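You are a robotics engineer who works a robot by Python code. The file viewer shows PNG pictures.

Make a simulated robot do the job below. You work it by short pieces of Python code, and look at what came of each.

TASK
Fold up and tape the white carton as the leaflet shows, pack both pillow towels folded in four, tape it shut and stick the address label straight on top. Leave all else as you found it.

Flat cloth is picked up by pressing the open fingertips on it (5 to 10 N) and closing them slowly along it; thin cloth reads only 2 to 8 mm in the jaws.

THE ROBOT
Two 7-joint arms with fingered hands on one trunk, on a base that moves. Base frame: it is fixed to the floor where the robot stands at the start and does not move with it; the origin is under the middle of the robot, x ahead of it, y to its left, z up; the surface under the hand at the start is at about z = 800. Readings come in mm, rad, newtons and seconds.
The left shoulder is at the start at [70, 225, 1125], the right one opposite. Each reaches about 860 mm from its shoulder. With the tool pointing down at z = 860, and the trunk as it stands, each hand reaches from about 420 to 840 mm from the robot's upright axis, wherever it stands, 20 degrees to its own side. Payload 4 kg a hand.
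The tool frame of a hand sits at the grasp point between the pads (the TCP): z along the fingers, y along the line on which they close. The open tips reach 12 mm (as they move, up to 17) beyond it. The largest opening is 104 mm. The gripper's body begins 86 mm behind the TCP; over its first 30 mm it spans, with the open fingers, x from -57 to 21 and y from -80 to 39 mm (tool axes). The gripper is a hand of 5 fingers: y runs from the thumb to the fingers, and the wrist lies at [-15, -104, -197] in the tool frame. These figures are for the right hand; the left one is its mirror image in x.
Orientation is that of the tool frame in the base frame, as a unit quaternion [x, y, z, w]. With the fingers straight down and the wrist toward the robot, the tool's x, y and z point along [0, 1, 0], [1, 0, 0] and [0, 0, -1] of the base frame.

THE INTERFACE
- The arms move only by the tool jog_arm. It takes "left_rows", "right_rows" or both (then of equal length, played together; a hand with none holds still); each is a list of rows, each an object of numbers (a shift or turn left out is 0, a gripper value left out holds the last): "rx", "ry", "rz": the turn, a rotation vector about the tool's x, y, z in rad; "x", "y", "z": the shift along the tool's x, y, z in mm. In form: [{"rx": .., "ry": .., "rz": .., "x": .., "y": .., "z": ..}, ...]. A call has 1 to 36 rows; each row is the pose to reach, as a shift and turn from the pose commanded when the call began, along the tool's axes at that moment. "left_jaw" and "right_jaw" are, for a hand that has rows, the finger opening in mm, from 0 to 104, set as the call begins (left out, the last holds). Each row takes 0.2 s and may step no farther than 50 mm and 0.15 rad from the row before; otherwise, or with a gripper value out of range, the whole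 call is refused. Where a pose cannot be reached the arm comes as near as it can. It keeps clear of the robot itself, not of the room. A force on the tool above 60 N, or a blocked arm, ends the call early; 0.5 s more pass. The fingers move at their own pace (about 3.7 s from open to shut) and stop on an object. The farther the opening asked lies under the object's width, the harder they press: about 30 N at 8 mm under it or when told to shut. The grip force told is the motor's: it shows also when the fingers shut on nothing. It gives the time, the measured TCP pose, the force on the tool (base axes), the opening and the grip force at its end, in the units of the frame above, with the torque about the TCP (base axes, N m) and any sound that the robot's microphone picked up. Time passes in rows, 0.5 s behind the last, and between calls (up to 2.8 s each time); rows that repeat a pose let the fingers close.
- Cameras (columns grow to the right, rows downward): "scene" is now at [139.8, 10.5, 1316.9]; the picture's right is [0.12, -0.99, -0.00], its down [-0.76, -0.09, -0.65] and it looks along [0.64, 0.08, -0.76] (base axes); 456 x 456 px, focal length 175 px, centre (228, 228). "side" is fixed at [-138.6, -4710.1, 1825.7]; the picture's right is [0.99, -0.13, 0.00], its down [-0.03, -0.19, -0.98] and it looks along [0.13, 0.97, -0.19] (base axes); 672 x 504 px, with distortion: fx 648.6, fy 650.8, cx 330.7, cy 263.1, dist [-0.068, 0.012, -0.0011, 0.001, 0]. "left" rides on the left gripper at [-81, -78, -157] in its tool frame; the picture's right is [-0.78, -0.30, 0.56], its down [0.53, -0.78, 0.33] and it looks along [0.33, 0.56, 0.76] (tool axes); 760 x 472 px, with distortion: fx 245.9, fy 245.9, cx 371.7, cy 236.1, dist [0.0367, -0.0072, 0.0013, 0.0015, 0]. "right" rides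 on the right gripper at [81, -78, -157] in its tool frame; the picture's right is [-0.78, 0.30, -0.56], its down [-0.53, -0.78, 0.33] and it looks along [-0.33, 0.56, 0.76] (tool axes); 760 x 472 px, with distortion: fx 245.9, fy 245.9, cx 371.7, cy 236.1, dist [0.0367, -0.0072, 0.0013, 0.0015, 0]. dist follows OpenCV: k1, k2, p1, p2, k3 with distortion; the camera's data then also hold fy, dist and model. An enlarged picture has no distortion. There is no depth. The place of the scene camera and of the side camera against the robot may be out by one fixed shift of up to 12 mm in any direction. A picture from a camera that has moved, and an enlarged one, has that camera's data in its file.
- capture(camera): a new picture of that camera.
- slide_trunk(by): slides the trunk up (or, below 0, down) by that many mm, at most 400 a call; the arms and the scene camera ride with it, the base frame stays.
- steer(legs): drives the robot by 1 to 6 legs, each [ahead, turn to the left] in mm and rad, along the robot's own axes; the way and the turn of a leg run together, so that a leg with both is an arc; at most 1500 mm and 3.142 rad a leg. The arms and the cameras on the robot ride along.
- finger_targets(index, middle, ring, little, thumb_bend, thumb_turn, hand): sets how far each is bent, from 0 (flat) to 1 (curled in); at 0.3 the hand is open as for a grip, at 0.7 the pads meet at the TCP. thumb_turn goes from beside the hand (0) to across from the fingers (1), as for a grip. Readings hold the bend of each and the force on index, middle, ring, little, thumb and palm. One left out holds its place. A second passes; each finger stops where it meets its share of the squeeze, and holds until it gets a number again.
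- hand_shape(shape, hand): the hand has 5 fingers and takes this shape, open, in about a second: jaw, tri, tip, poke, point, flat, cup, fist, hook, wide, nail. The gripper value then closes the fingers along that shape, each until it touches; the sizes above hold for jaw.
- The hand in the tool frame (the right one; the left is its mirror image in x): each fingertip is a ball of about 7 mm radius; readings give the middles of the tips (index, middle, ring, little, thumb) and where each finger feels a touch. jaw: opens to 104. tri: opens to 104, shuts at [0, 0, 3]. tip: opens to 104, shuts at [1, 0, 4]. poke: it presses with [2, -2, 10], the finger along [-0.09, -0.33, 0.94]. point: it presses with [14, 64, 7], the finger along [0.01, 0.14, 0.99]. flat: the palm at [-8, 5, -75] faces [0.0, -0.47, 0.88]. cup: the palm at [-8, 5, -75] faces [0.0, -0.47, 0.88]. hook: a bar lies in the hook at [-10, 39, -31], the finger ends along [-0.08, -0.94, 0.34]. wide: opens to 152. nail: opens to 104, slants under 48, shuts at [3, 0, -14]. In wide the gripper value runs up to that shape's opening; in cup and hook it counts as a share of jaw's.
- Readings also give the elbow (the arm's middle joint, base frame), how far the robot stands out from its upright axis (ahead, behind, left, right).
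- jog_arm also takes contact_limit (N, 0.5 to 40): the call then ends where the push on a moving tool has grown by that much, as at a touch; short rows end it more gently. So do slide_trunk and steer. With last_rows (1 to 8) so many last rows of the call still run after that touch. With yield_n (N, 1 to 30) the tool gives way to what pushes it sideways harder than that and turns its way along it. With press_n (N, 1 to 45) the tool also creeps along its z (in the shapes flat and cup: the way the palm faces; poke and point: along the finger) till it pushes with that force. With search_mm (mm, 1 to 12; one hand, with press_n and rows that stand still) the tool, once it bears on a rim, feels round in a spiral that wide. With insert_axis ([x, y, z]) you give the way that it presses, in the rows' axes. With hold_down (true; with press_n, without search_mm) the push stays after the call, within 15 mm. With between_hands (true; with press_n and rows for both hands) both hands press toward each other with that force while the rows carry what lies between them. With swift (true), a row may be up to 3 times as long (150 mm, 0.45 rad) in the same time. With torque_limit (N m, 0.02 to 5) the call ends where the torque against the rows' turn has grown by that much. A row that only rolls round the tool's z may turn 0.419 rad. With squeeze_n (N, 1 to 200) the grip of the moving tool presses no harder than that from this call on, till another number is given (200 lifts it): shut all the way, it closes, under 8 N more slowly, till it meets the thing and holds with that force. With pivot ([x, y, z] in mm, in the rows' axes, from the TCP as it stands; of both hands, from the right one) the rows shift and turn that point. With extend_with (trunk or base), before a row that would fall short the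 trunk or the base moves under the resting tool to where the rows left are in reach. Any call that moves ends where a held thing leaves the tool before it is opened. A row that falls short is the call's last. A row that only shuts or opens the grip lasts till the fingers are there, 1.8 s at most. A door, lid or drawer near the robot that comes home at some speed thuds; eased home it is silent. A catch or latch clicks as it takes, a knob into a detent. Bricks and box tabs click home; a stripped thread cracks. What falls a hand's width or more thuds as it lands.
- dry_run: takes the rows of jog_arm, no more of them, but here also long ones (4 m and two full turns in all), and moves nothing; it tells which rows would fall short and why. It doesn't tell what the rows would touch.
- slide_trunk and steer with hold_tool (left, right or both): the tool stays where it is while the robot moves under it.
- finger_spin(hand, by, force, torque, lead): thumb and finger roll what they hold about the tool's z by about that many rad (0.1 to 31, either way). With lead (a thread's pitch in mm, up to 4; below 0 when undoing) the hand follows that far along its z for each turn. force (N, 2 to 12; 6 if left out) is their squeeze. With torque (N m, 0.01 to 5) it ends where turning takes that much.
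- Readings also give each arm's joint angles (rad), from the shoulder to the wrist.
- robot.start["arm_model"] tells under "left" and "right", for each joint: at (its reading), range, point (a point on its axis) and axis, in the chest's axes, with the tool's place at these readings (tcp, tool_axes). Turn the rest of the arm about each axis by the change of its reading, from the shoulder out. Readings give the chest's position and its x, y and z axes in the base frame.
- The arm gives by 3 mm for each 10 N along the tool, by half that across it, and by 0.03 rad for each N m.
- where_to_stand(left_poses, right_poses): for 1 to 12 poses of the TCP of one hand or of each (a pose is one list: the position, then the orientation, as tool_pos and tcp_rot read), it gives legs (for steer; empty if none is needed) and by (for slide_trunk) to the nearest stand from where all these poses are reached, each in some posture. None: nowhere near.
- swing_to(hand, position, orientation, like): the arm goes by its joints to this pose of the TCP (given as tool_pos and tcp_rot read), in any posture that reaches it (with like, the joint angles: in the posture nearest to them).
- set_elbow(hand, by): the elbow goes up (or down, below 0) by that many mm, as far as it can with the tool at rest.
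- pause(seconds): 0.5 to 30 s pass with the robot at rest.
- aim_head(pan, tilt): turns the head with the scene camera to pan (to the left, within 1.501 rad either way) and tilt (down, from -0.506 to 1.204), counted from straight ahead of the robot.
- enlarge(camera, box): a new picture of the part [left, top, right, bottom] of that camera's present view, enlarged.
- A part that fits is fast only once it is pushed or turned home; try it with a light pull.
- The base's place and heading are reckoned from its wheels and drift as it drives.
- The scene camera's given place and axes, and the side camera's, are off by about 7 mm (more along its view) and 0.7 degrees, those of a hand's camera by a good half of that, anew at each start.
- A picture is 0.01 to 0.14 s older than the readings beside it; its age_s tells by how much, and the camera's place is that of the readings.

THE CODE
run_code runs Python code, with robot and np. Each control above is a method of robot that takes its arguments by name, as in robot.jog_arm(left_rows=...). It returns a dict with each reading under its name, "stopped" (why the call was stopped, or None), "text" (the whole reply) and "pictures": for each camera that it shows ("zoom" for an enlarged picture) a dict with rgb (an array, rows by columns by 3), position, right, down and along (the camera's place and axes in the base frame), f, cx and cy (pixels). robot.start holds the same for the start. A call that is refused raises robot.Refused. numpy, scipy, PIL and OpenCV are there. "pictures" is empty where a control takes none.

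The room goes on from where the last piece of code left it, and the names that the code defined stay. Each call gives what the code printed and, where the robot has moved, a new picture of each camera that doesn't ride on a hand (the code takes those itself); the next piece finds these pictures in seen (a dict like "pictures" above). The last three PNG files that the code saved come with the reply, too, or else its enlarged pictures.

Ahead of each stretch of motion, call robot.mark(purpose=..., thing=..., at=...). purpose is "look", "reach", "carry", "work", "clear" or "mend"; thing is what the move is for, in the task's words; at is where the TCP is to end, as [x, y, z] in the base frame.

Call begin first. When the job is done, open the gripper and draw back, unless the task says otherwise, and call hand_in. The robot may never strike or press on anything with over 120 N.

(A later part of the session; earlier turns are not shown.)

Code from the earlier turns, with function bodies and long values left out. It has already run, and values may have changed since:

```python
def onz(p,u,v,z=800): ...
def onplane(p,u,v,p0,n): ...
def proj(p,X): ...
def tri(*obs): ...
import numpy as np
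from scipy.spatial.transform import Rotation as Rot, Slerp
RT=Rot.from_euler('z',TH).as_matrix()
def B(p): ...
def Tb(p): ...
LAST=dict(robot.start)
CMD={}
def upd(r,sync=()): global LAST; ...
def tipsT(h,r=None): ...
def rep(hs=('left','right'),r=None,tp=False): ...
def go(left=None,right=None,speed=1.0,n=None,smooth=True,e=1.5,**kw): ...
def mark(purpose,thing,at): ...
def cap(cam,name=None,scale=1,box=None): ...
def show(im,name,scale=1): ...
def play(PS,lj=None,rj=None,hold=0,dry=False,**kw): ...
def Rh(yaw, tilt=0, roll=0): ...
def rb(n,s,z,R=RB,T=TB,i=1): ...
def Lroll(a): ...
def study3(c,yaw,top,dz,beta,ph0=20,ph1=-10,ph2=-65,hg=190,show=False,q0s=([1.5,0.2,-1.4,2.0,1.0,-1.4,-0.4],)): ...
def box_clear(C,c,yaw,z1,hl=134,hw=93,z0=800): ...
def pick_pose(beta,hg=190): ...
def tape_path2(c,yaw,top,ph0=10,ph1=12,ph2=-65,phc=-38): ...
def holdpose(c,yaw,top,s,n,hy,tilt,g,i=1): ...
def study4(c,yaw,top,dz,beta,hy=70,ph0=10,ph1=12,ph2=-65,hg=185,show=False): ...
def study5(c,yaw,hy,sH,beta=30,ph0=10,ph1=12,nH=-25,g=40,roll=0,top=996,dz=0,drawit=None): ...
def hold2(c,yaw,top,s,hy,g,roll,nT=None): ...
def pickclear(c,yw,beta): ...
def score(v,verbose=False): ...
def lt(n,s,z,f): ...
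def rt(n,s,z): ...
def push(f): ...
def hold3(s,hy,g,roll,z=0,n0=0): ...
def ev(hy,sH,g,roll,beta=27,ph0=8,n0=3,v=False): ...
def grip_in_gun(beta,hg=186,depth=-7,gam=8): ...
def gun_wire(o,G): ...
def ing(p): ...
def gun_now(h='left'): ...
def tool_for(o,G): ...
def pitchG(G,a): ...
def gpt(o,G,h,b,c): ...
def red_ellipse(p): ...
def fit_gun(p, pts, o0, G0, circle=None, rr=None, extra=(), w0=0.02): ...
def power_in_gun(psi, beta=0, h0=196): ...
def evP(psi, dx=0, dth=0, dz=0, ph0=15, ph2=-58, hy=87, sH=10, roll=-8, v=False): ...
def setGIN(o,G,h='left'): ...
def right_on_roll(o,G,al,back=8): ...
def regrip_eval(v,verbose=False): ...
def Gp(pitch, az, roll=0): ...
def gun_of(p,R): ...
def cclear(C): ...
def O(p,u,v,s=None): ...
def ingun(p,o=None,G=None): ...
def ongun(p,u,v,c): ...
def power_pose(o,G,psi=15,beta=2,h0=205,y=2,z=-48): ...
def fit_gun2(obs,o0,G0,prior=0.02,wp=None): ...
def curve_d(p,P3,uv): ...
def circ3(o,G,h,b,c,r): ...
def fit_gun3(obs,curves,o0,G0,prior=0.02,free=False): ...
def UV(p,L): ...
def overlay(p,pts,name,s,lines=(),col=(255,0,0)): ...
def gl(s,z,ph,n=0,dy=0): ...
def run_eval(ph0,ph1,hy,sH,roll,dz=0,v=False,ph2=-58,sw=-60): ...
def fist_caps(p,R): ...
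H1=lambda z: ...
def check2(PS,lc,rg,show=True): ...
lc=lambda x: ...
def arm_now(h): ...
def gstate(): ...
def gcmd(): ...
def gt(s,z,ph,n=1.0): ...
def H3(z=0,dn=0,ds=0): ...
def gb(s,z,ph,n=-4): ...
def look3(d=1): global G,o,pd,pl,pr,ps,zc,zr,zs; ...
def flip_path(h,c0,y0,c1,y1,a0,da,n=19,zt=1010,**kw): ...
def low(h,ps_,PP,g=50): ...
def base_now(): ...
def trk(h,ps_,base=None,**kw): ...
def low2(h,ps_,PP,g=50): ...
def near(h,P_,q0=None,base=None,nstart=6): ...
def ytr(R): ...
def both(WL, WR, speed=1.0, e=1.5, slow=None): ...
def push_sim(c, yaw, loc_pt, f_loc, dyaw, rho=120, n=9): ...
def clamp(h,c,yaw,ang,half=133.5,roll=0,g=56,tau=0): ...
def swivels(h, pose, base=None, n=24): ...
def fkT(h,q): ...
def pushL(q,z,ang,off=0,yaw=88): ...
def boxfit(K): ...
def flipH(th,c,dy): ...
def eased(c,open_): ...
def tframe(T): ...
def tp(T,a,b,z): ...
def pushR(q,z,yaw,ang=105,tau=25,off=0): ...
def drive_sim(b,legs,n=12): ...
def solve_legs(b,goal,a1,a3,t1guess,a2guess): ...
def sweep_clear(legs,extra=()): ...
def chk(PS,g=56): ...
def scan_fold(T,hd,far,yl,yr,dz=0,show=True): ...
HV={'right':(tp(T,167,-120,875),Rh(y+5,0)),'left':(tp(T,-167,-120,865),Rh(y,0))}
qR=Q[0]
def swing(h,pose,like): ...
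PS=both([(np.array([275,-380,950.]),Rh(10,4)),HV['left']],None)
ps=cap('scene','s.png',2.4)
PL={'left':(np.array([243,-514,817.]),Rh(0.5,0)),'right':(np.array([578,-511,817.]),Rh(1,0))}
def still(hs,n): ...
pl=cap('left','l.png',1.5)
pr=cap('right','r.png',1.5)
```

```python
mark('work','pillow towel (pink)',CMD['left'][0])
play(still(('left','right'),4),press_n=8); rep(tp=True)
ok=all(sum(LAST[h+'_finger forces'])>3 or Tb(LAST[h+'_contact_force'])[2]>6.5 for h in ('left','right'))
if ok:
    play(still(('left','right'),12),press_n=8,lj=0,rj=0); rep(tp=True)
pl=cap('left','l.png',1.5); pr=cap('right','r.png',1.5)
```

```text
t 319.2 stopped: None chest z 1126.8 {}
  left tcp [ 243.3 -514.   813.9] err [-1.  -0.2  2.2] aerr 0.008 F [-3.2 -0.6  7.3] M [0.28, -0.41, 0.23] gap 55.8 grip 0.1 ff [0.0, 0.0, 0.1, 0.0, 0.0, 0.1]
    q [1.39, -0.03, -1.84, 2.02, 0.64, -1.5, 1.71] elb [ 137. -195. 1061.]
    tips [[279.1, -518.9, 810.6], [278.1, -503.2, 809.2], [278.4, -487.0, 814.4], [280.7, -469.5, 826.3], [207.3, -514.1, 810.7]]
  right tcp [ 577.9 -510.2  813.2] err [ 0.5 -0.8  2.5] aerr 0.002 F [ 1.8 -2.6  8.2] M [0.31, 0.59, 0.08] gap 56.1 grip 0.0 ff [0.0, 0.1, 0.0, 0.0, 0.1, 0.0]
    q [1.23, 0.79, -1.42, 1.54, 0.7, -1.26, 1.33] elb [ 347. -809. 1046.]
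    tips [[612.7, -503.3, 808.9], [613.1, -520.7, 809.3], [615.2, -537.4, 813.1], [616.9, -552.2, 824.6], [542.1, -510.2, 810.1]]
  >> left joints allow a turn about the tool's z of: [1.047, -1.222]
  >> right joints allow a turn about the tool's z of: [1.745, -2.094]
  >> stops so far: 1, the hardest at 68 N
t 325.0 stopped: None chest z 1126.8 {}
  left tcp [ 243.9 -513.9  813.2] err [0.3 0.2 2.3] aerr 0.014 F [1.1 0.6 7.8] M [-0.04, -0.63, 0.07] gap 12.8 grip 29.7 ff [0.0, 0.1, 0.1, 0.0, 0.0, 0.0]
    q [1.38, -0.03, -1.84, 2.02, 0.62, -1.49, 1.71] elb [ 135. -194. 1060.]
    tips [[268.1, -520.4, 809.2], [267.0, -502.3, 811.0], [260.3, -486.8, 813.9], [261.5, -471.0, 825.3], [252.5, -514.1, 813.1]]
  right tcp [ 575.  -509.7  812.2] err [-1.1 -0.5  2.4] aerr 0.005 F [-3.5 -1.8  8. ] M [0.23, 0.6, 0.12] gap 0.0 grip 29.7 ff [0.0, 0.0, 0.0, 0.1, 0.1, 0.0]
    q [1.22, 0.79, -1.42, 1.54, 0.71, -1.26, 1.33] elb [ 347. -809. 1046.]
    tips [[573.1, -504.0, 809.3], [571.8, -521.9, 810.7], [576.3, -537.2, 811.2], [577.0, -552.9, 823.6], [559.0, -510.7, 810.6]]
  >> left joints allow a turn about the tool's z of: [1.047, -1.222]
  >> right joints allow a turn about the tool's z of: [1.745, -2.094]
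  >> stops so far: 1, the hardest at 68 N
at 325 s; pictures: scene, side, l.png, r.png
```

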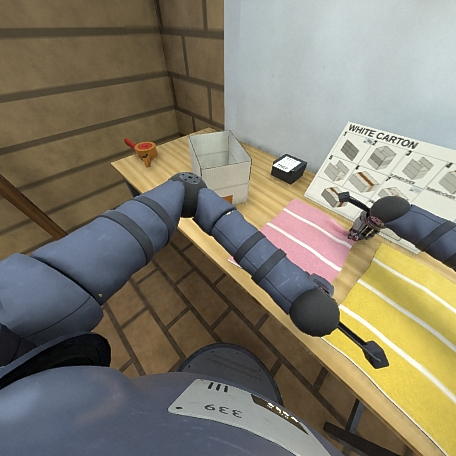

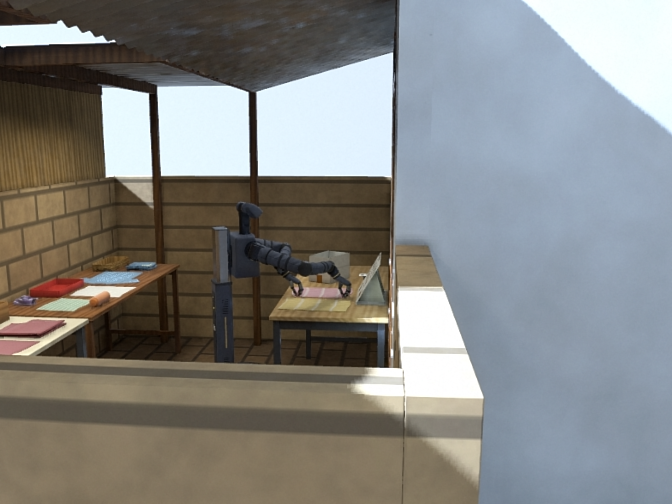

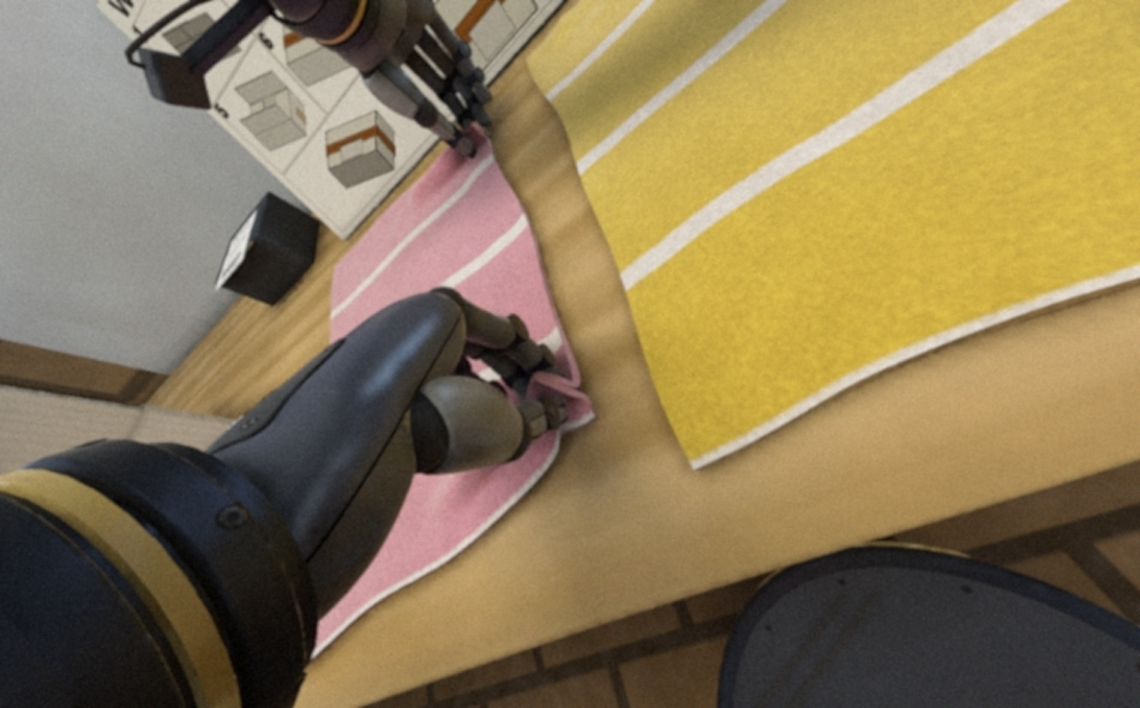

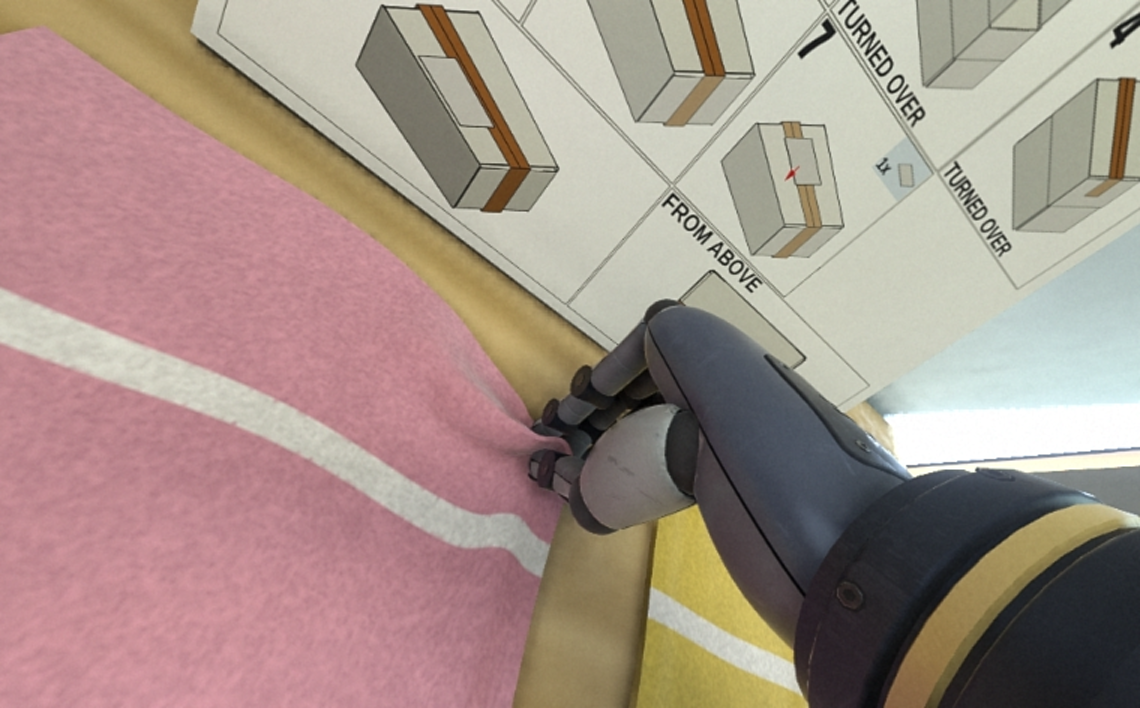

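```python
pL0,RL0_=CMD['left']; pR0,RR0_=CMD['right']
def at2(v,z,du=0,rl=0,rr=0): 
    return (np.array([pL0[0]+du,v-2,z]),Rh(0.5,0,rl)),(np.array([pR0[0]-du,v+1,z]),Rh(1,0,rr))
W=[at2(-503,842,1),at2(-470,890,2),at2(-405,920,2)]
PS=both([w[0] for w in W],[w[1] for w in W],speed=0.45)
mark('work','pillow towel (pink)',W[-1][0][0])
play(PS); rep()
pl=cap('left','l.png',1.5); pr=cap('right','r.png',1.5)
pd=cap('side'); c=proj(pd,[410,-400,870])[0]; zs=cap('side','zs.png',1.6,box=[c[0]-48,c[1]-36,c[0]+48,c[1]+28])
```

```text
t 327.5 stopped: None chest z 1126.0 {}
  left tcp [ 245.5 -406.9  918.5] err [-0.1  0.1 -1.5] aerr 0.003 F [-0.  -1.8 -3.1] M [0.29, -0.8, 0.09] gap 12.5 grip 29.9 ff [0.0, 0.1, 0.0, 0.0, 0.1, 0.0]
    q [1.58, 0.34, -1.61, 2.24, 0.91, -1.46, 1.48] elb [  76.  -89. 1127.]
  right tcp [ 575.3 -405.2  918.2] err [ 1.2 -1.2 -1.8] aerr 0.003 F [-2.2 -1.  -0.6] M [0.1, 0.22, 0.05] gap 0.0 grip 30.0 ff [0.0, 0.0, 0.0, 0.1, 0.0, 0.0]
    q [1.42, 0.52, -1.36, 1.36, 0.8, -1.48, 1.27] elb [ 368. -713. 1086.]
  >> left joints allow a turn about the tool's z of: [4.189, -1.571]
  >> right joints allow a turn about the tool's z of: [1.222, -1.92]
  >> stops so far: 1, the hardest at 68 N
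at 328 s; pictures: scene, side, l.png, r.png, zs.png
```

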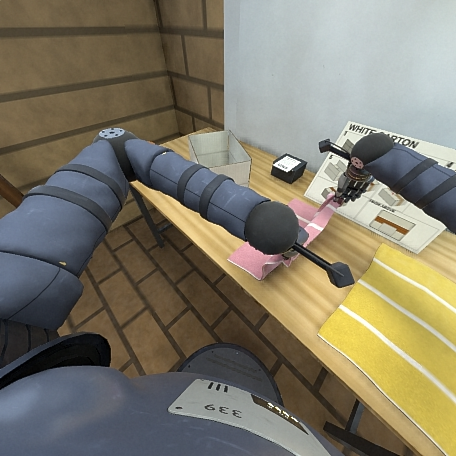

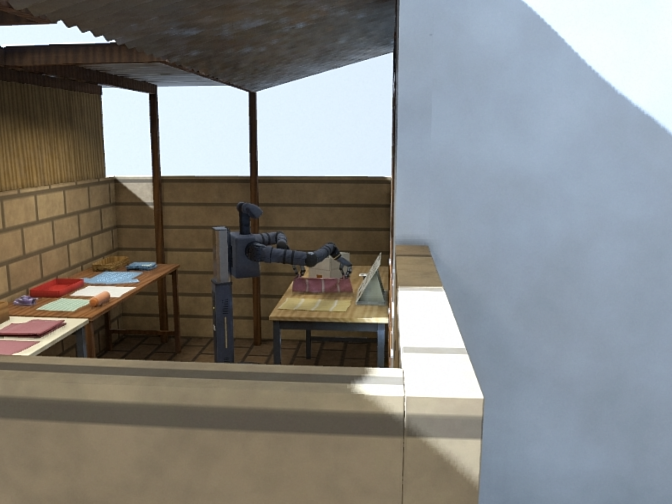

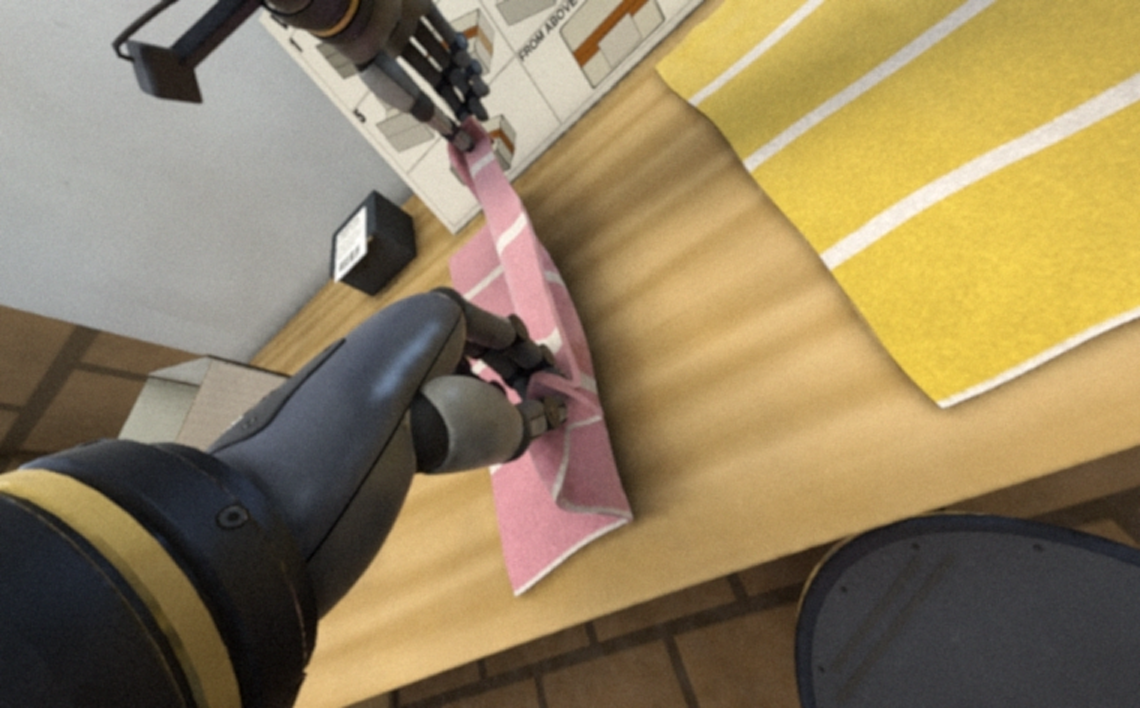

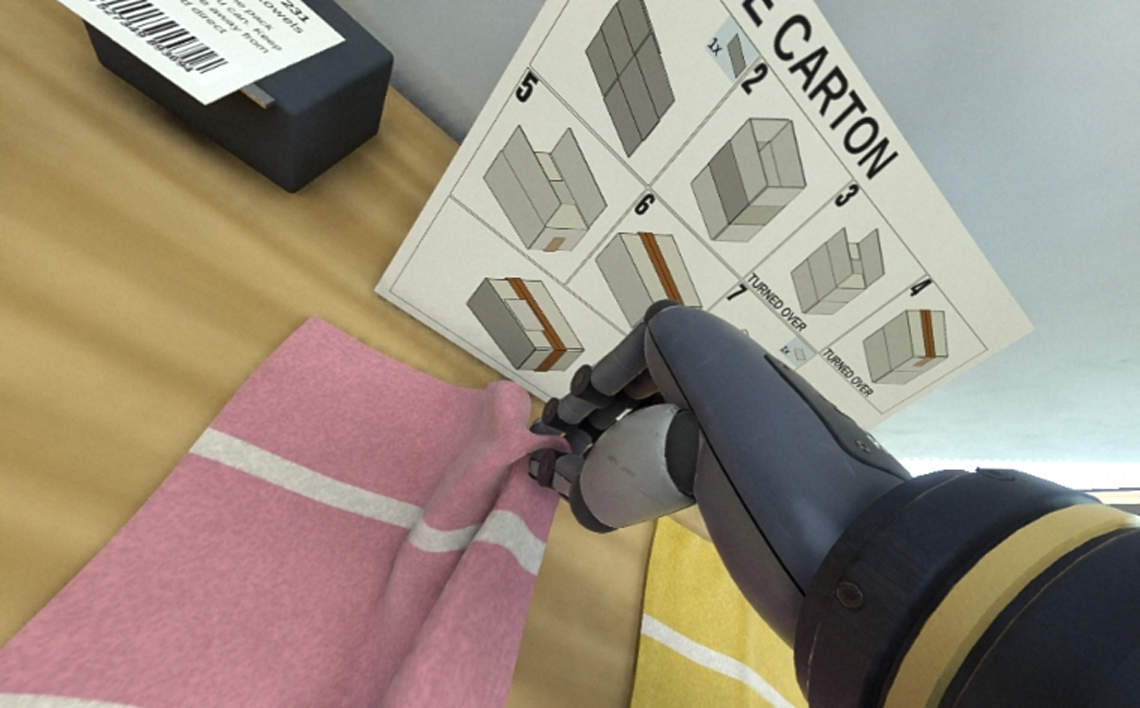

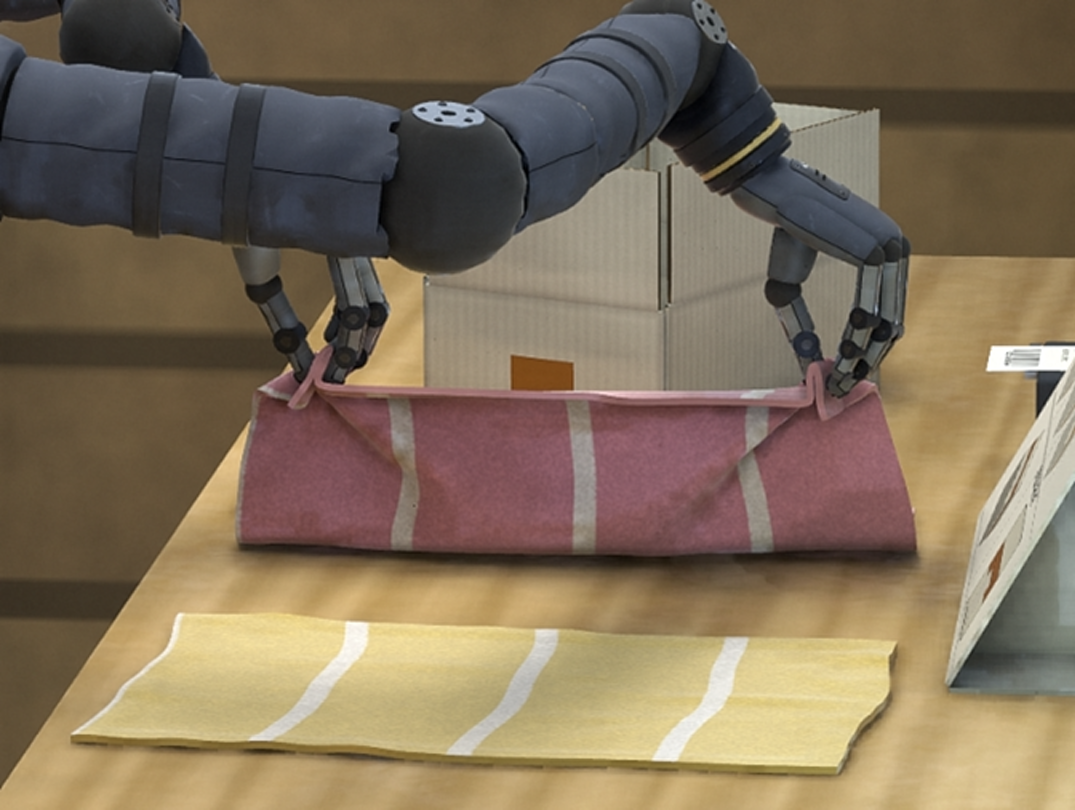

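```python
W=[at2(-440,985,2),at2(-478,1050,2),at2(-468,1049,2),at2(-445,1027,2),at2(-385,967,2),at2(-325,905,2)]
PS=both([w[0] for w in W],[w[1] for w in W],speed=0.5,slow=[1,1.2,3,2,1.2,1.2]); print(len(PS['left'])); chk(PS,10)
for h in PS:
    Q,E,PP,m=near(h,PS[h],LAST[h+'_joint angles']); print(Q.min(0).round(2).tolist(),Q.max(0).round(2).tolist())
print(tri(O(pl,517,596),(cap('scene'),226,259)),onz(*O(pl,517,596),805).round(),onz(*O(pr,313,315),805).round(),onz(*O(pl,630,519),808).round(),onplane(*O(pl,555,497),[215,0,0],[1,0,0]).round())
```

```text
23
left err 0.0 m 0.24 low (94, 22, 4) [1.6, 0.61, -1.69, 2.27, 0.9, -1.27, 1.33]
right err 0.0 m 0.45 low (94, 22, 4) [1.52, 0.27, -1.56, 1.07, 0.91, -1.36, 1.33]
gap 101
dry 23 rows: every row is in reach
[1.6, 0.14, -1.71, 2.08, 0.9, -1.46, 1.33] [2.05, 0.61, -1.52, 2.28, 1.39, -1.27, 1.56]
[1.45, 0.27, -1.6, 1.07, 0.82, -1.56, 1.19] [1.78, 0.7, -1.38, 1.48, 1.11, -1.36, 1.34]
(array([ 193.2, -257.7,  798.7]), [1.8, 1.8]) [ 191. -265.  805.] [ 616. -259.  805.] [ 208. -379.  808.] [ 215. -388.  912.]
at 328 s; pictures: scene, side
```

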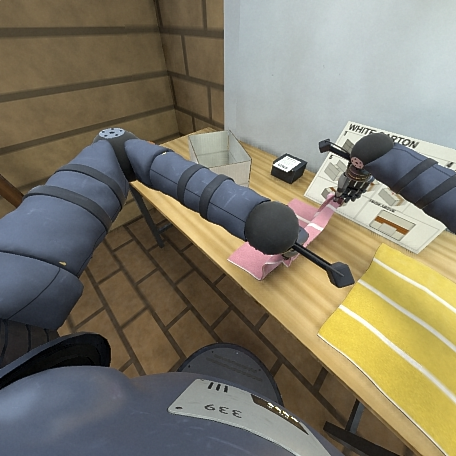

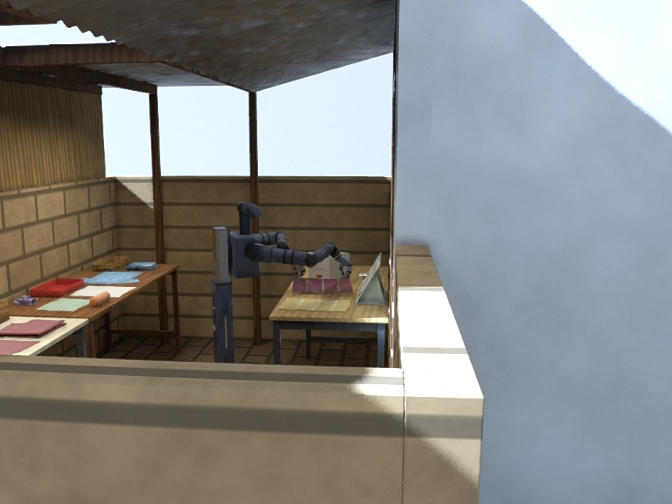

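```python
W=[at2(-436,985,2),at2(-476,1058,2)]
PS=both([w[0] for w in W],[w[1] for w in W],speed=0.55)
mark('work','pillow towel (pink)',W[-1][0][0])
play(PS); rep()
def lookT(c0,w=48):
    global pl,pr,pd,zs,ps
    pl=cap('left','l.png',1.5); pr=cap('right','r.png',1.5); ps=cap('scene')
    pd=cap('side'); c=proj(pd,c0)[0]; zs=cap('side','zs.png',1.6,box=[c[0]-w,c[1]-w*.75,c[0]+w,c[1]+w*.75]); zs['S']=1.6
lookT([410,-450,920])
```

```text
t 329.8 stopped: None chest z 1126.0 {}
  left tcp [ 245.4 -478.1 1056.5] err [-0.2 -0.1 -1.5] aerr 0.003 F [ 1.1 -1.  -1.3] M [0.09, -0.3, -0.01] gap 12.5 grip 29.6 ff [0.0, 0.1, 0.0, 0.0, 0.0, 0.1]
    q [1.82, 0.1, -1.33, 2.07, 1.27, -1.65, 1.49] elb [ 112. -158. 1214.]
  right tcp [ 575.7 -476.5 1056.2] err [ 1.6 -1.5 -1.8] aerr 0.004 F [-3.  -1.2 -0.1] M [0.2, 0.01, 0.04] gap 0.0 grip 29.8 ff [0.0, 0.0, 0.0, 0.0, 0.1, 0.0]
    q [1.61, 0.67, -1.24, 1.47, 0.96, -1.68, 1.11] elb [ 366. -765. 1145.]
  >> left joints allow a turn about the tool's z of: [3.491, -1.571]
  >> right joints allow a turn about the tool's z of: [1.571, -2.094]
  >> stops so far: 1, the hardest at 68 N
at 332 s; pictures: scene, side, l.png, r.png, zs.png
```

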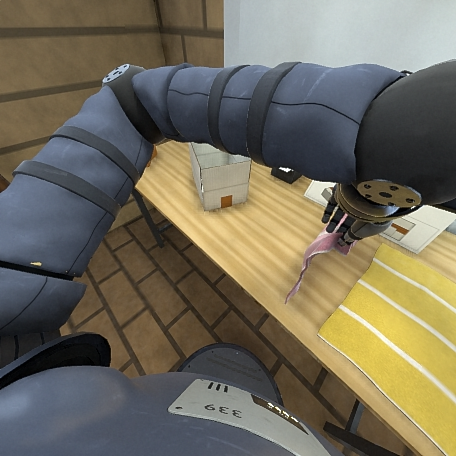

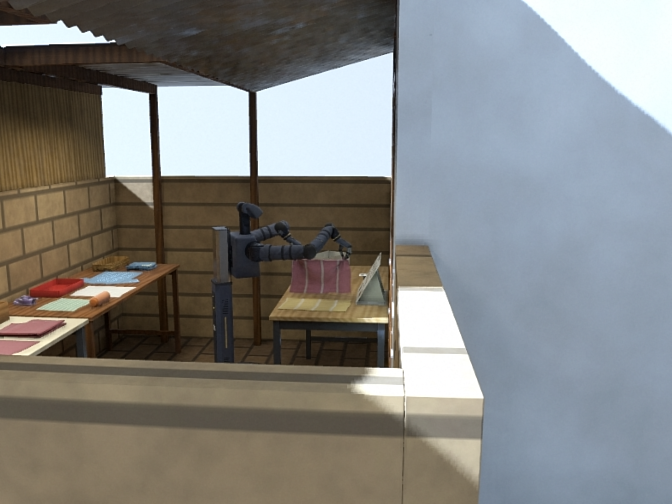

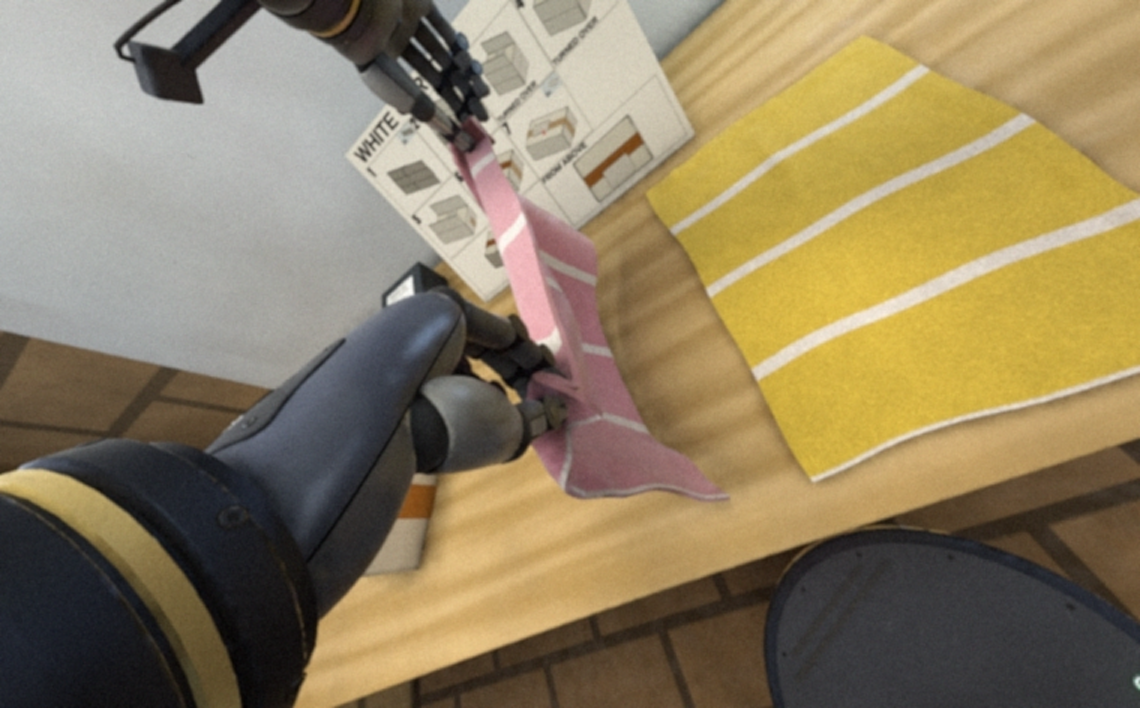

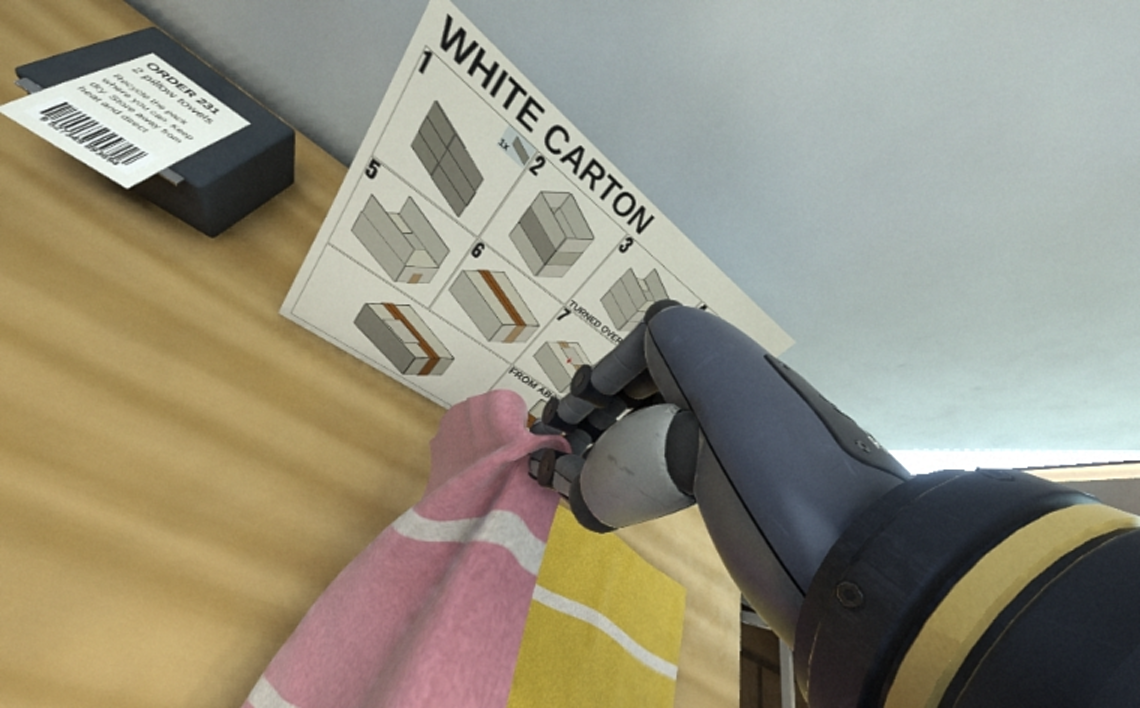

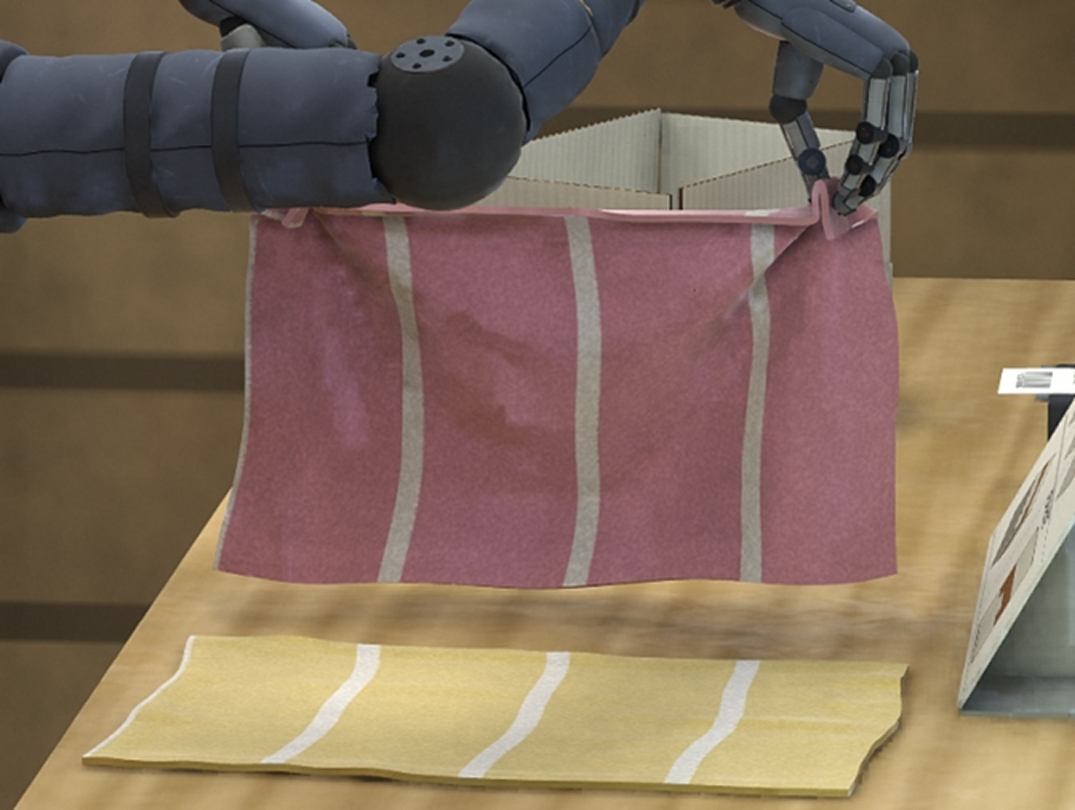

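```python
print(tri(O(pl,730,497),O(zs,216,568)),tri(O(pl,597,243),O(zs,897,573)),tri(O(pl,608,353),O(zs,575,586)))
W=[at2(-458,1042,2),at2(-430,1020,2),at2(-378,968,2),at2(-322,912,2)]
PS=both([w[0] for w in W],[w[1] for w in W],speed=0.4,slow=[1.3,1.3,1,1]); print(len(PS['left']))
if chk(PS,10):
    mark('work','pillow towel (pink)',W[-1][0][0])
    play(PS); rep()
    lookT([410,-380,880])
```

```text
(array([ 215.6, -499.3,  831.8]), [6.2, 6.2]) (array([ 610.5, -499.1,  822.7]), [20.6, 20.6]) (array([ 424.6, -446. ,  810.2]), [5.9, 5.9])
15
left err 0.0 m 0.24 low (102, 14, 4) [1.61, 0.62, -1.68, 2.27, 0.92, -1.28, 1.31]
right err 0.0 m 0.36 low (102, 14, 4) [1.53, 0.26, -1.55, 1.06, 0.91, -1.37, 1.32]
gap 106
dry 15 rows: every row is in reach
t 337.4 stopped: None chest z 1125.8 {}
  left tcp [ 245.8 -324.1  911.4] err [ 0.2 -0.1 -0.6] aerr 0.002 F [ 0.1 -2.   0.2] M [0.29, -0.41, 0.36] gap 12.5 grip 30.6 ff [0.0, 0.0, 0.0, 0.1, 0.0, 0.2]
    q [1.52, 0.62, -1.58, 2.27, 0.9, -1.34, 1.26] elb [   4.  -31. 1110.]
  right tcp [ 575.7 -322.8  910.2] err [ 1.6 -1.8 -1.8] aerr 0.003 F [-1.2 -1.9  0.4] M [0.21, 0.33, 0.32] gap 0.0 grip 29.6 ff [0.0, 0.0, 0.1, 0.1, 0.0, 0.0]
    q [1.45, 0.26, -1.39, 1.05, 0.78, -1.43, 1.26] elb [ 356. -628. 1089.]
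  >> left joints allow a turn about the tool's z of: [4.014, -1.745]
  >> right joints allow a turn about the tool's z of: [0.698, -1.571]
  >> stops so far: 1, the hardest at 68 N
at 337 s; pictures: scene, side, l.png, r.png, zs.png
```

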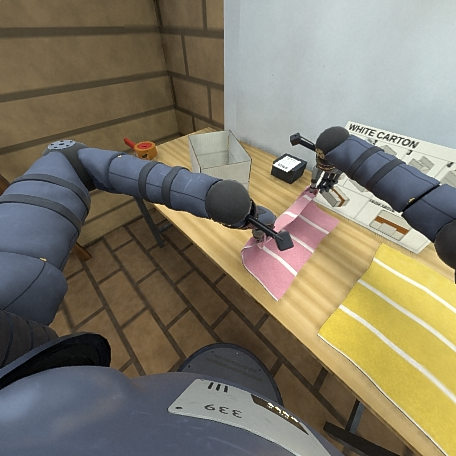

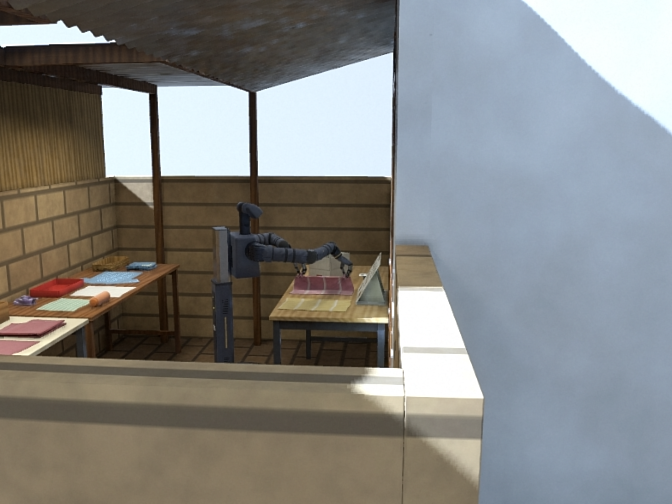

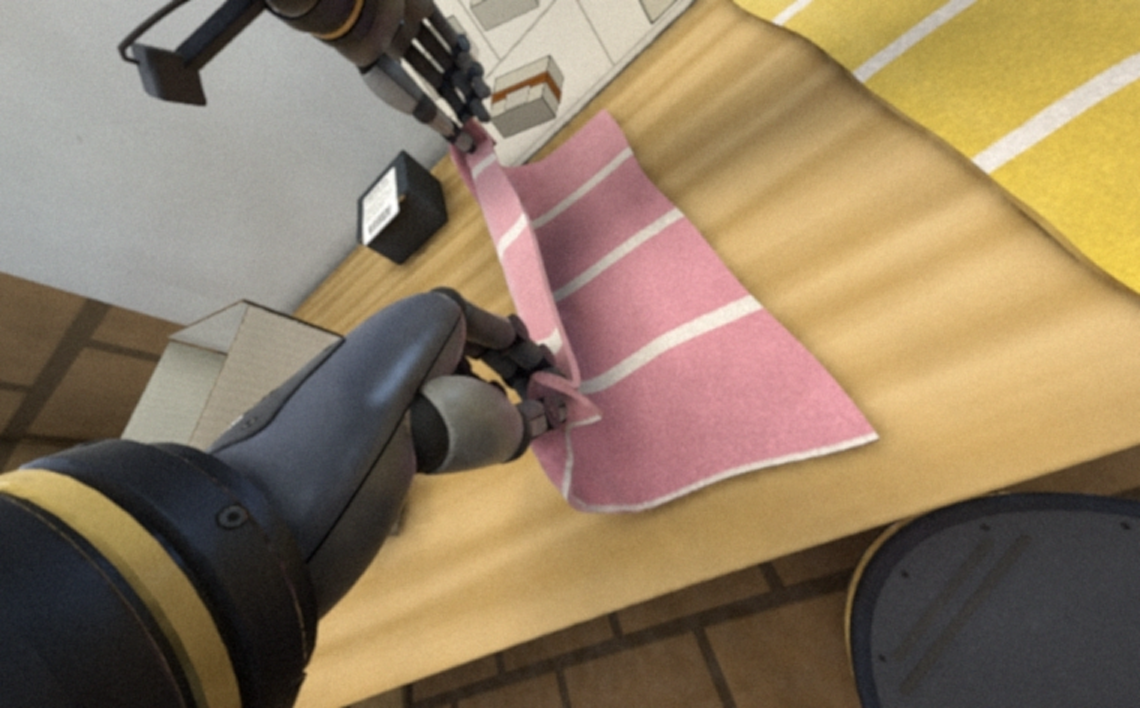

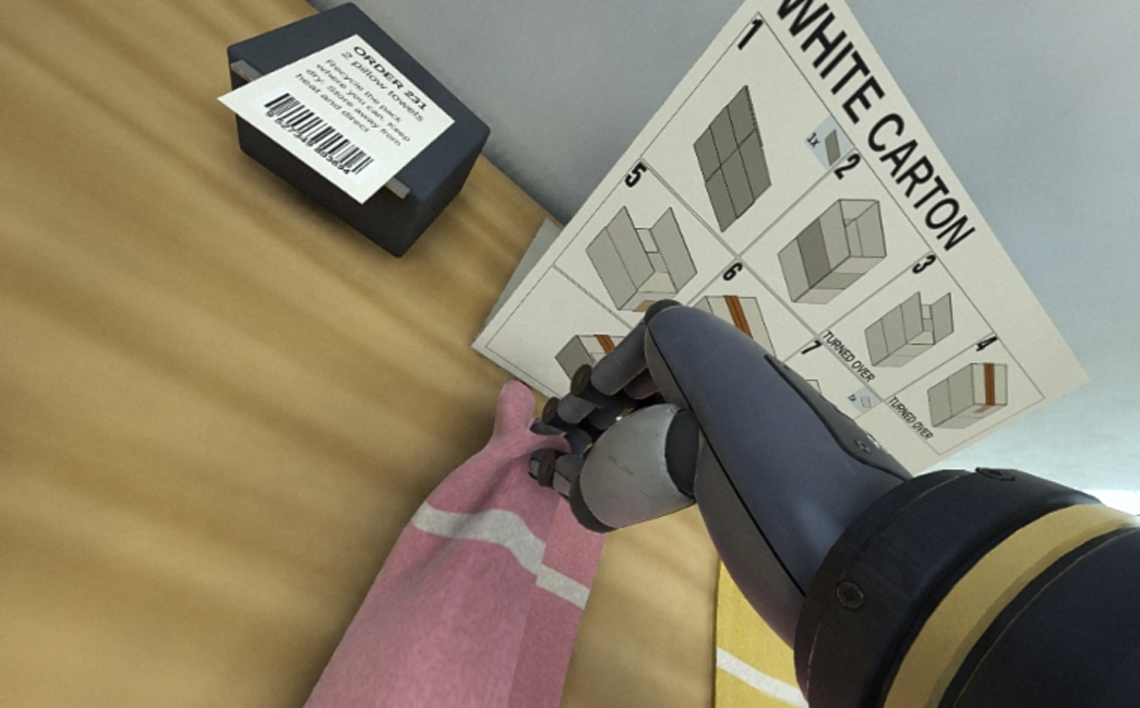

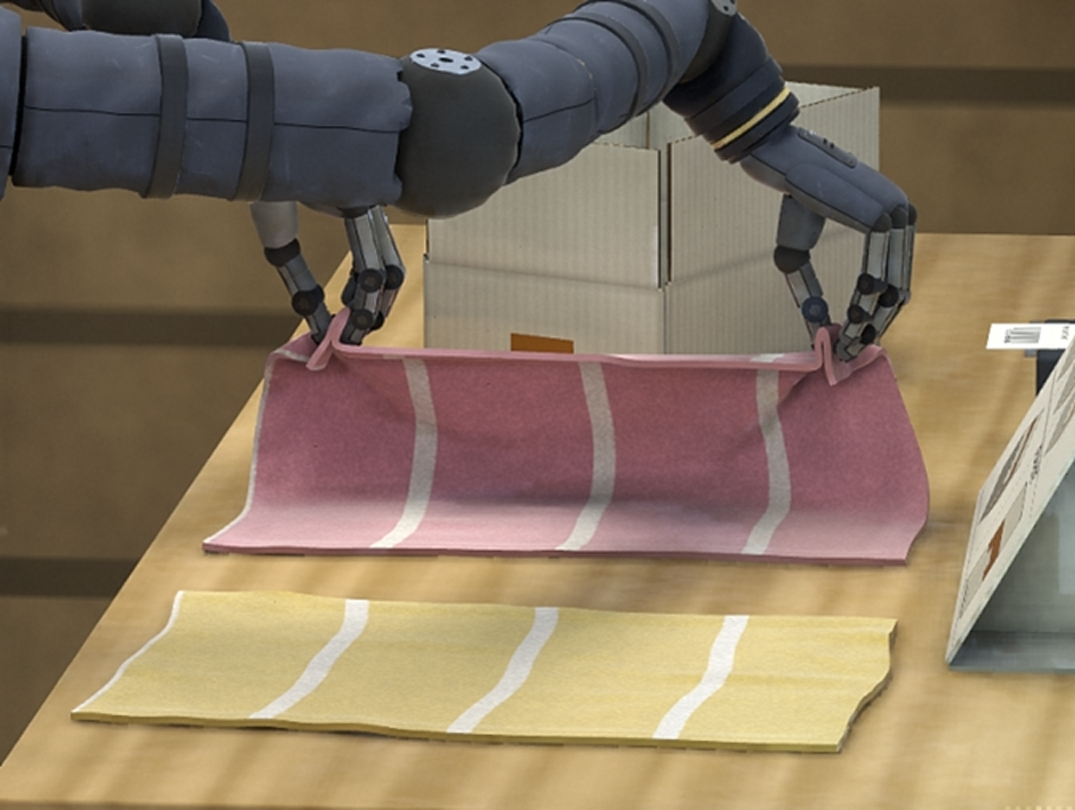

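```python
print('free',[onz(*O(pl,*x),805).round(0).tolist() for x in ((879,437),(756,303),(683,212),(607,110))],onz(*O(pr,587,601),805).round(),[onz(ps,*x,805).round().tolist() for x in ((277,300),(338,222))])
print('held',tri(O(pl,600,419),O(zs,308,368)),tri(O(pl,562,342),O(zs,393,359)),tri(O(pl,526,218),O(zs,580,361)),tri(O(pl,495,157),O(zs,758,364),O(pr,544,557)))
print(onz(*O(pr,544,557),901).round(),onz(*O(pl,577,385),902).round(),tipsT('left').round(),tipsT('right').round())
```

```text
free [[198.0, -449.0, 805.0], [302.0, -445.0, 805.0], [413.0, -446.0, 805.0], [612.0, -451.0, 805.0]] [ 528. -445.  805.] [[200.0, -448.0, 805.0], [607.0, -450.0, 805.0]]
held (array([ 254.8, -333.9,  888.2]), [7.7, 7.7]) (array([ 309. , -331.1,  893.8]), [6.2, 6.2]) (array([ 427.1, -341.9,  897.8]), [4.2, 4.2]) (array([ 531.4, -338.8,  898.7]), [4.0, 6.6, 5.1])
[ 527. -341.  901.] [ 265. -337.  902.] [[ 270. -331.  907.]
 [ 269. -313.  907.]
 [ 262. -297.  912.]
 [ 264. -281.  923.]
 [ 254. -324.  911.]] [[ 575. -316.  907.]
 [ 573. -334.  907.]
 [ 577. -350.  909.]
 [ 578. -366.  922.]
 [ 561. -324.  909.]]
at 337 s; pictures: none, as the robot has not moved
```

```python
import inspect,time
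lookT([410,-380,830]); show(ps['raw']['rgb'],'s.png',2.4); rep()
```

```text
t 337.4 stopped: None chest z 1125.8 {}
  left tcp [ 245.8 -324.1  911.4] err [ 0.2 -0.1 -0.6] aerr 0.002 F [ 0.1 -2.   0.2] M [0.29, -0.41, 0.36] gap 12.5 grip 30.6 ff [0.0, 0.0, 0.0, 0.1, 0.0, 0.2]
    q [1.52, 0.62, -1.58, 2.27, 0.9, -1.34, 1.26] elb [   4.  -31. 1110.]
  right tcp [ 575.7 -322.8  910.2] err [ 1.6 -1.8 -1.8] aerr 0.003 F [-1.2 -1.9  0.4] M [0.21, 0.33, 0.32] gap 0.0 grip 29.6 ff [0.0, 0.0, 0.1, 0.1, 0.0, 0.0]
    q [1.45, 0.26, -1.39, 1.05, 0.78, -1.43, 1.26] elb [ 356. -628. 1089.]
  >> left joints allow a turn about the tool's z of: [4.014, -1.745]
  >> right joints allow a turn about the tool's z of: [0.698, -1.571]
  >> stops so far: 1, the hardest at 68 N
at 337 s; pictures: r.png, zs.png, s.png
```

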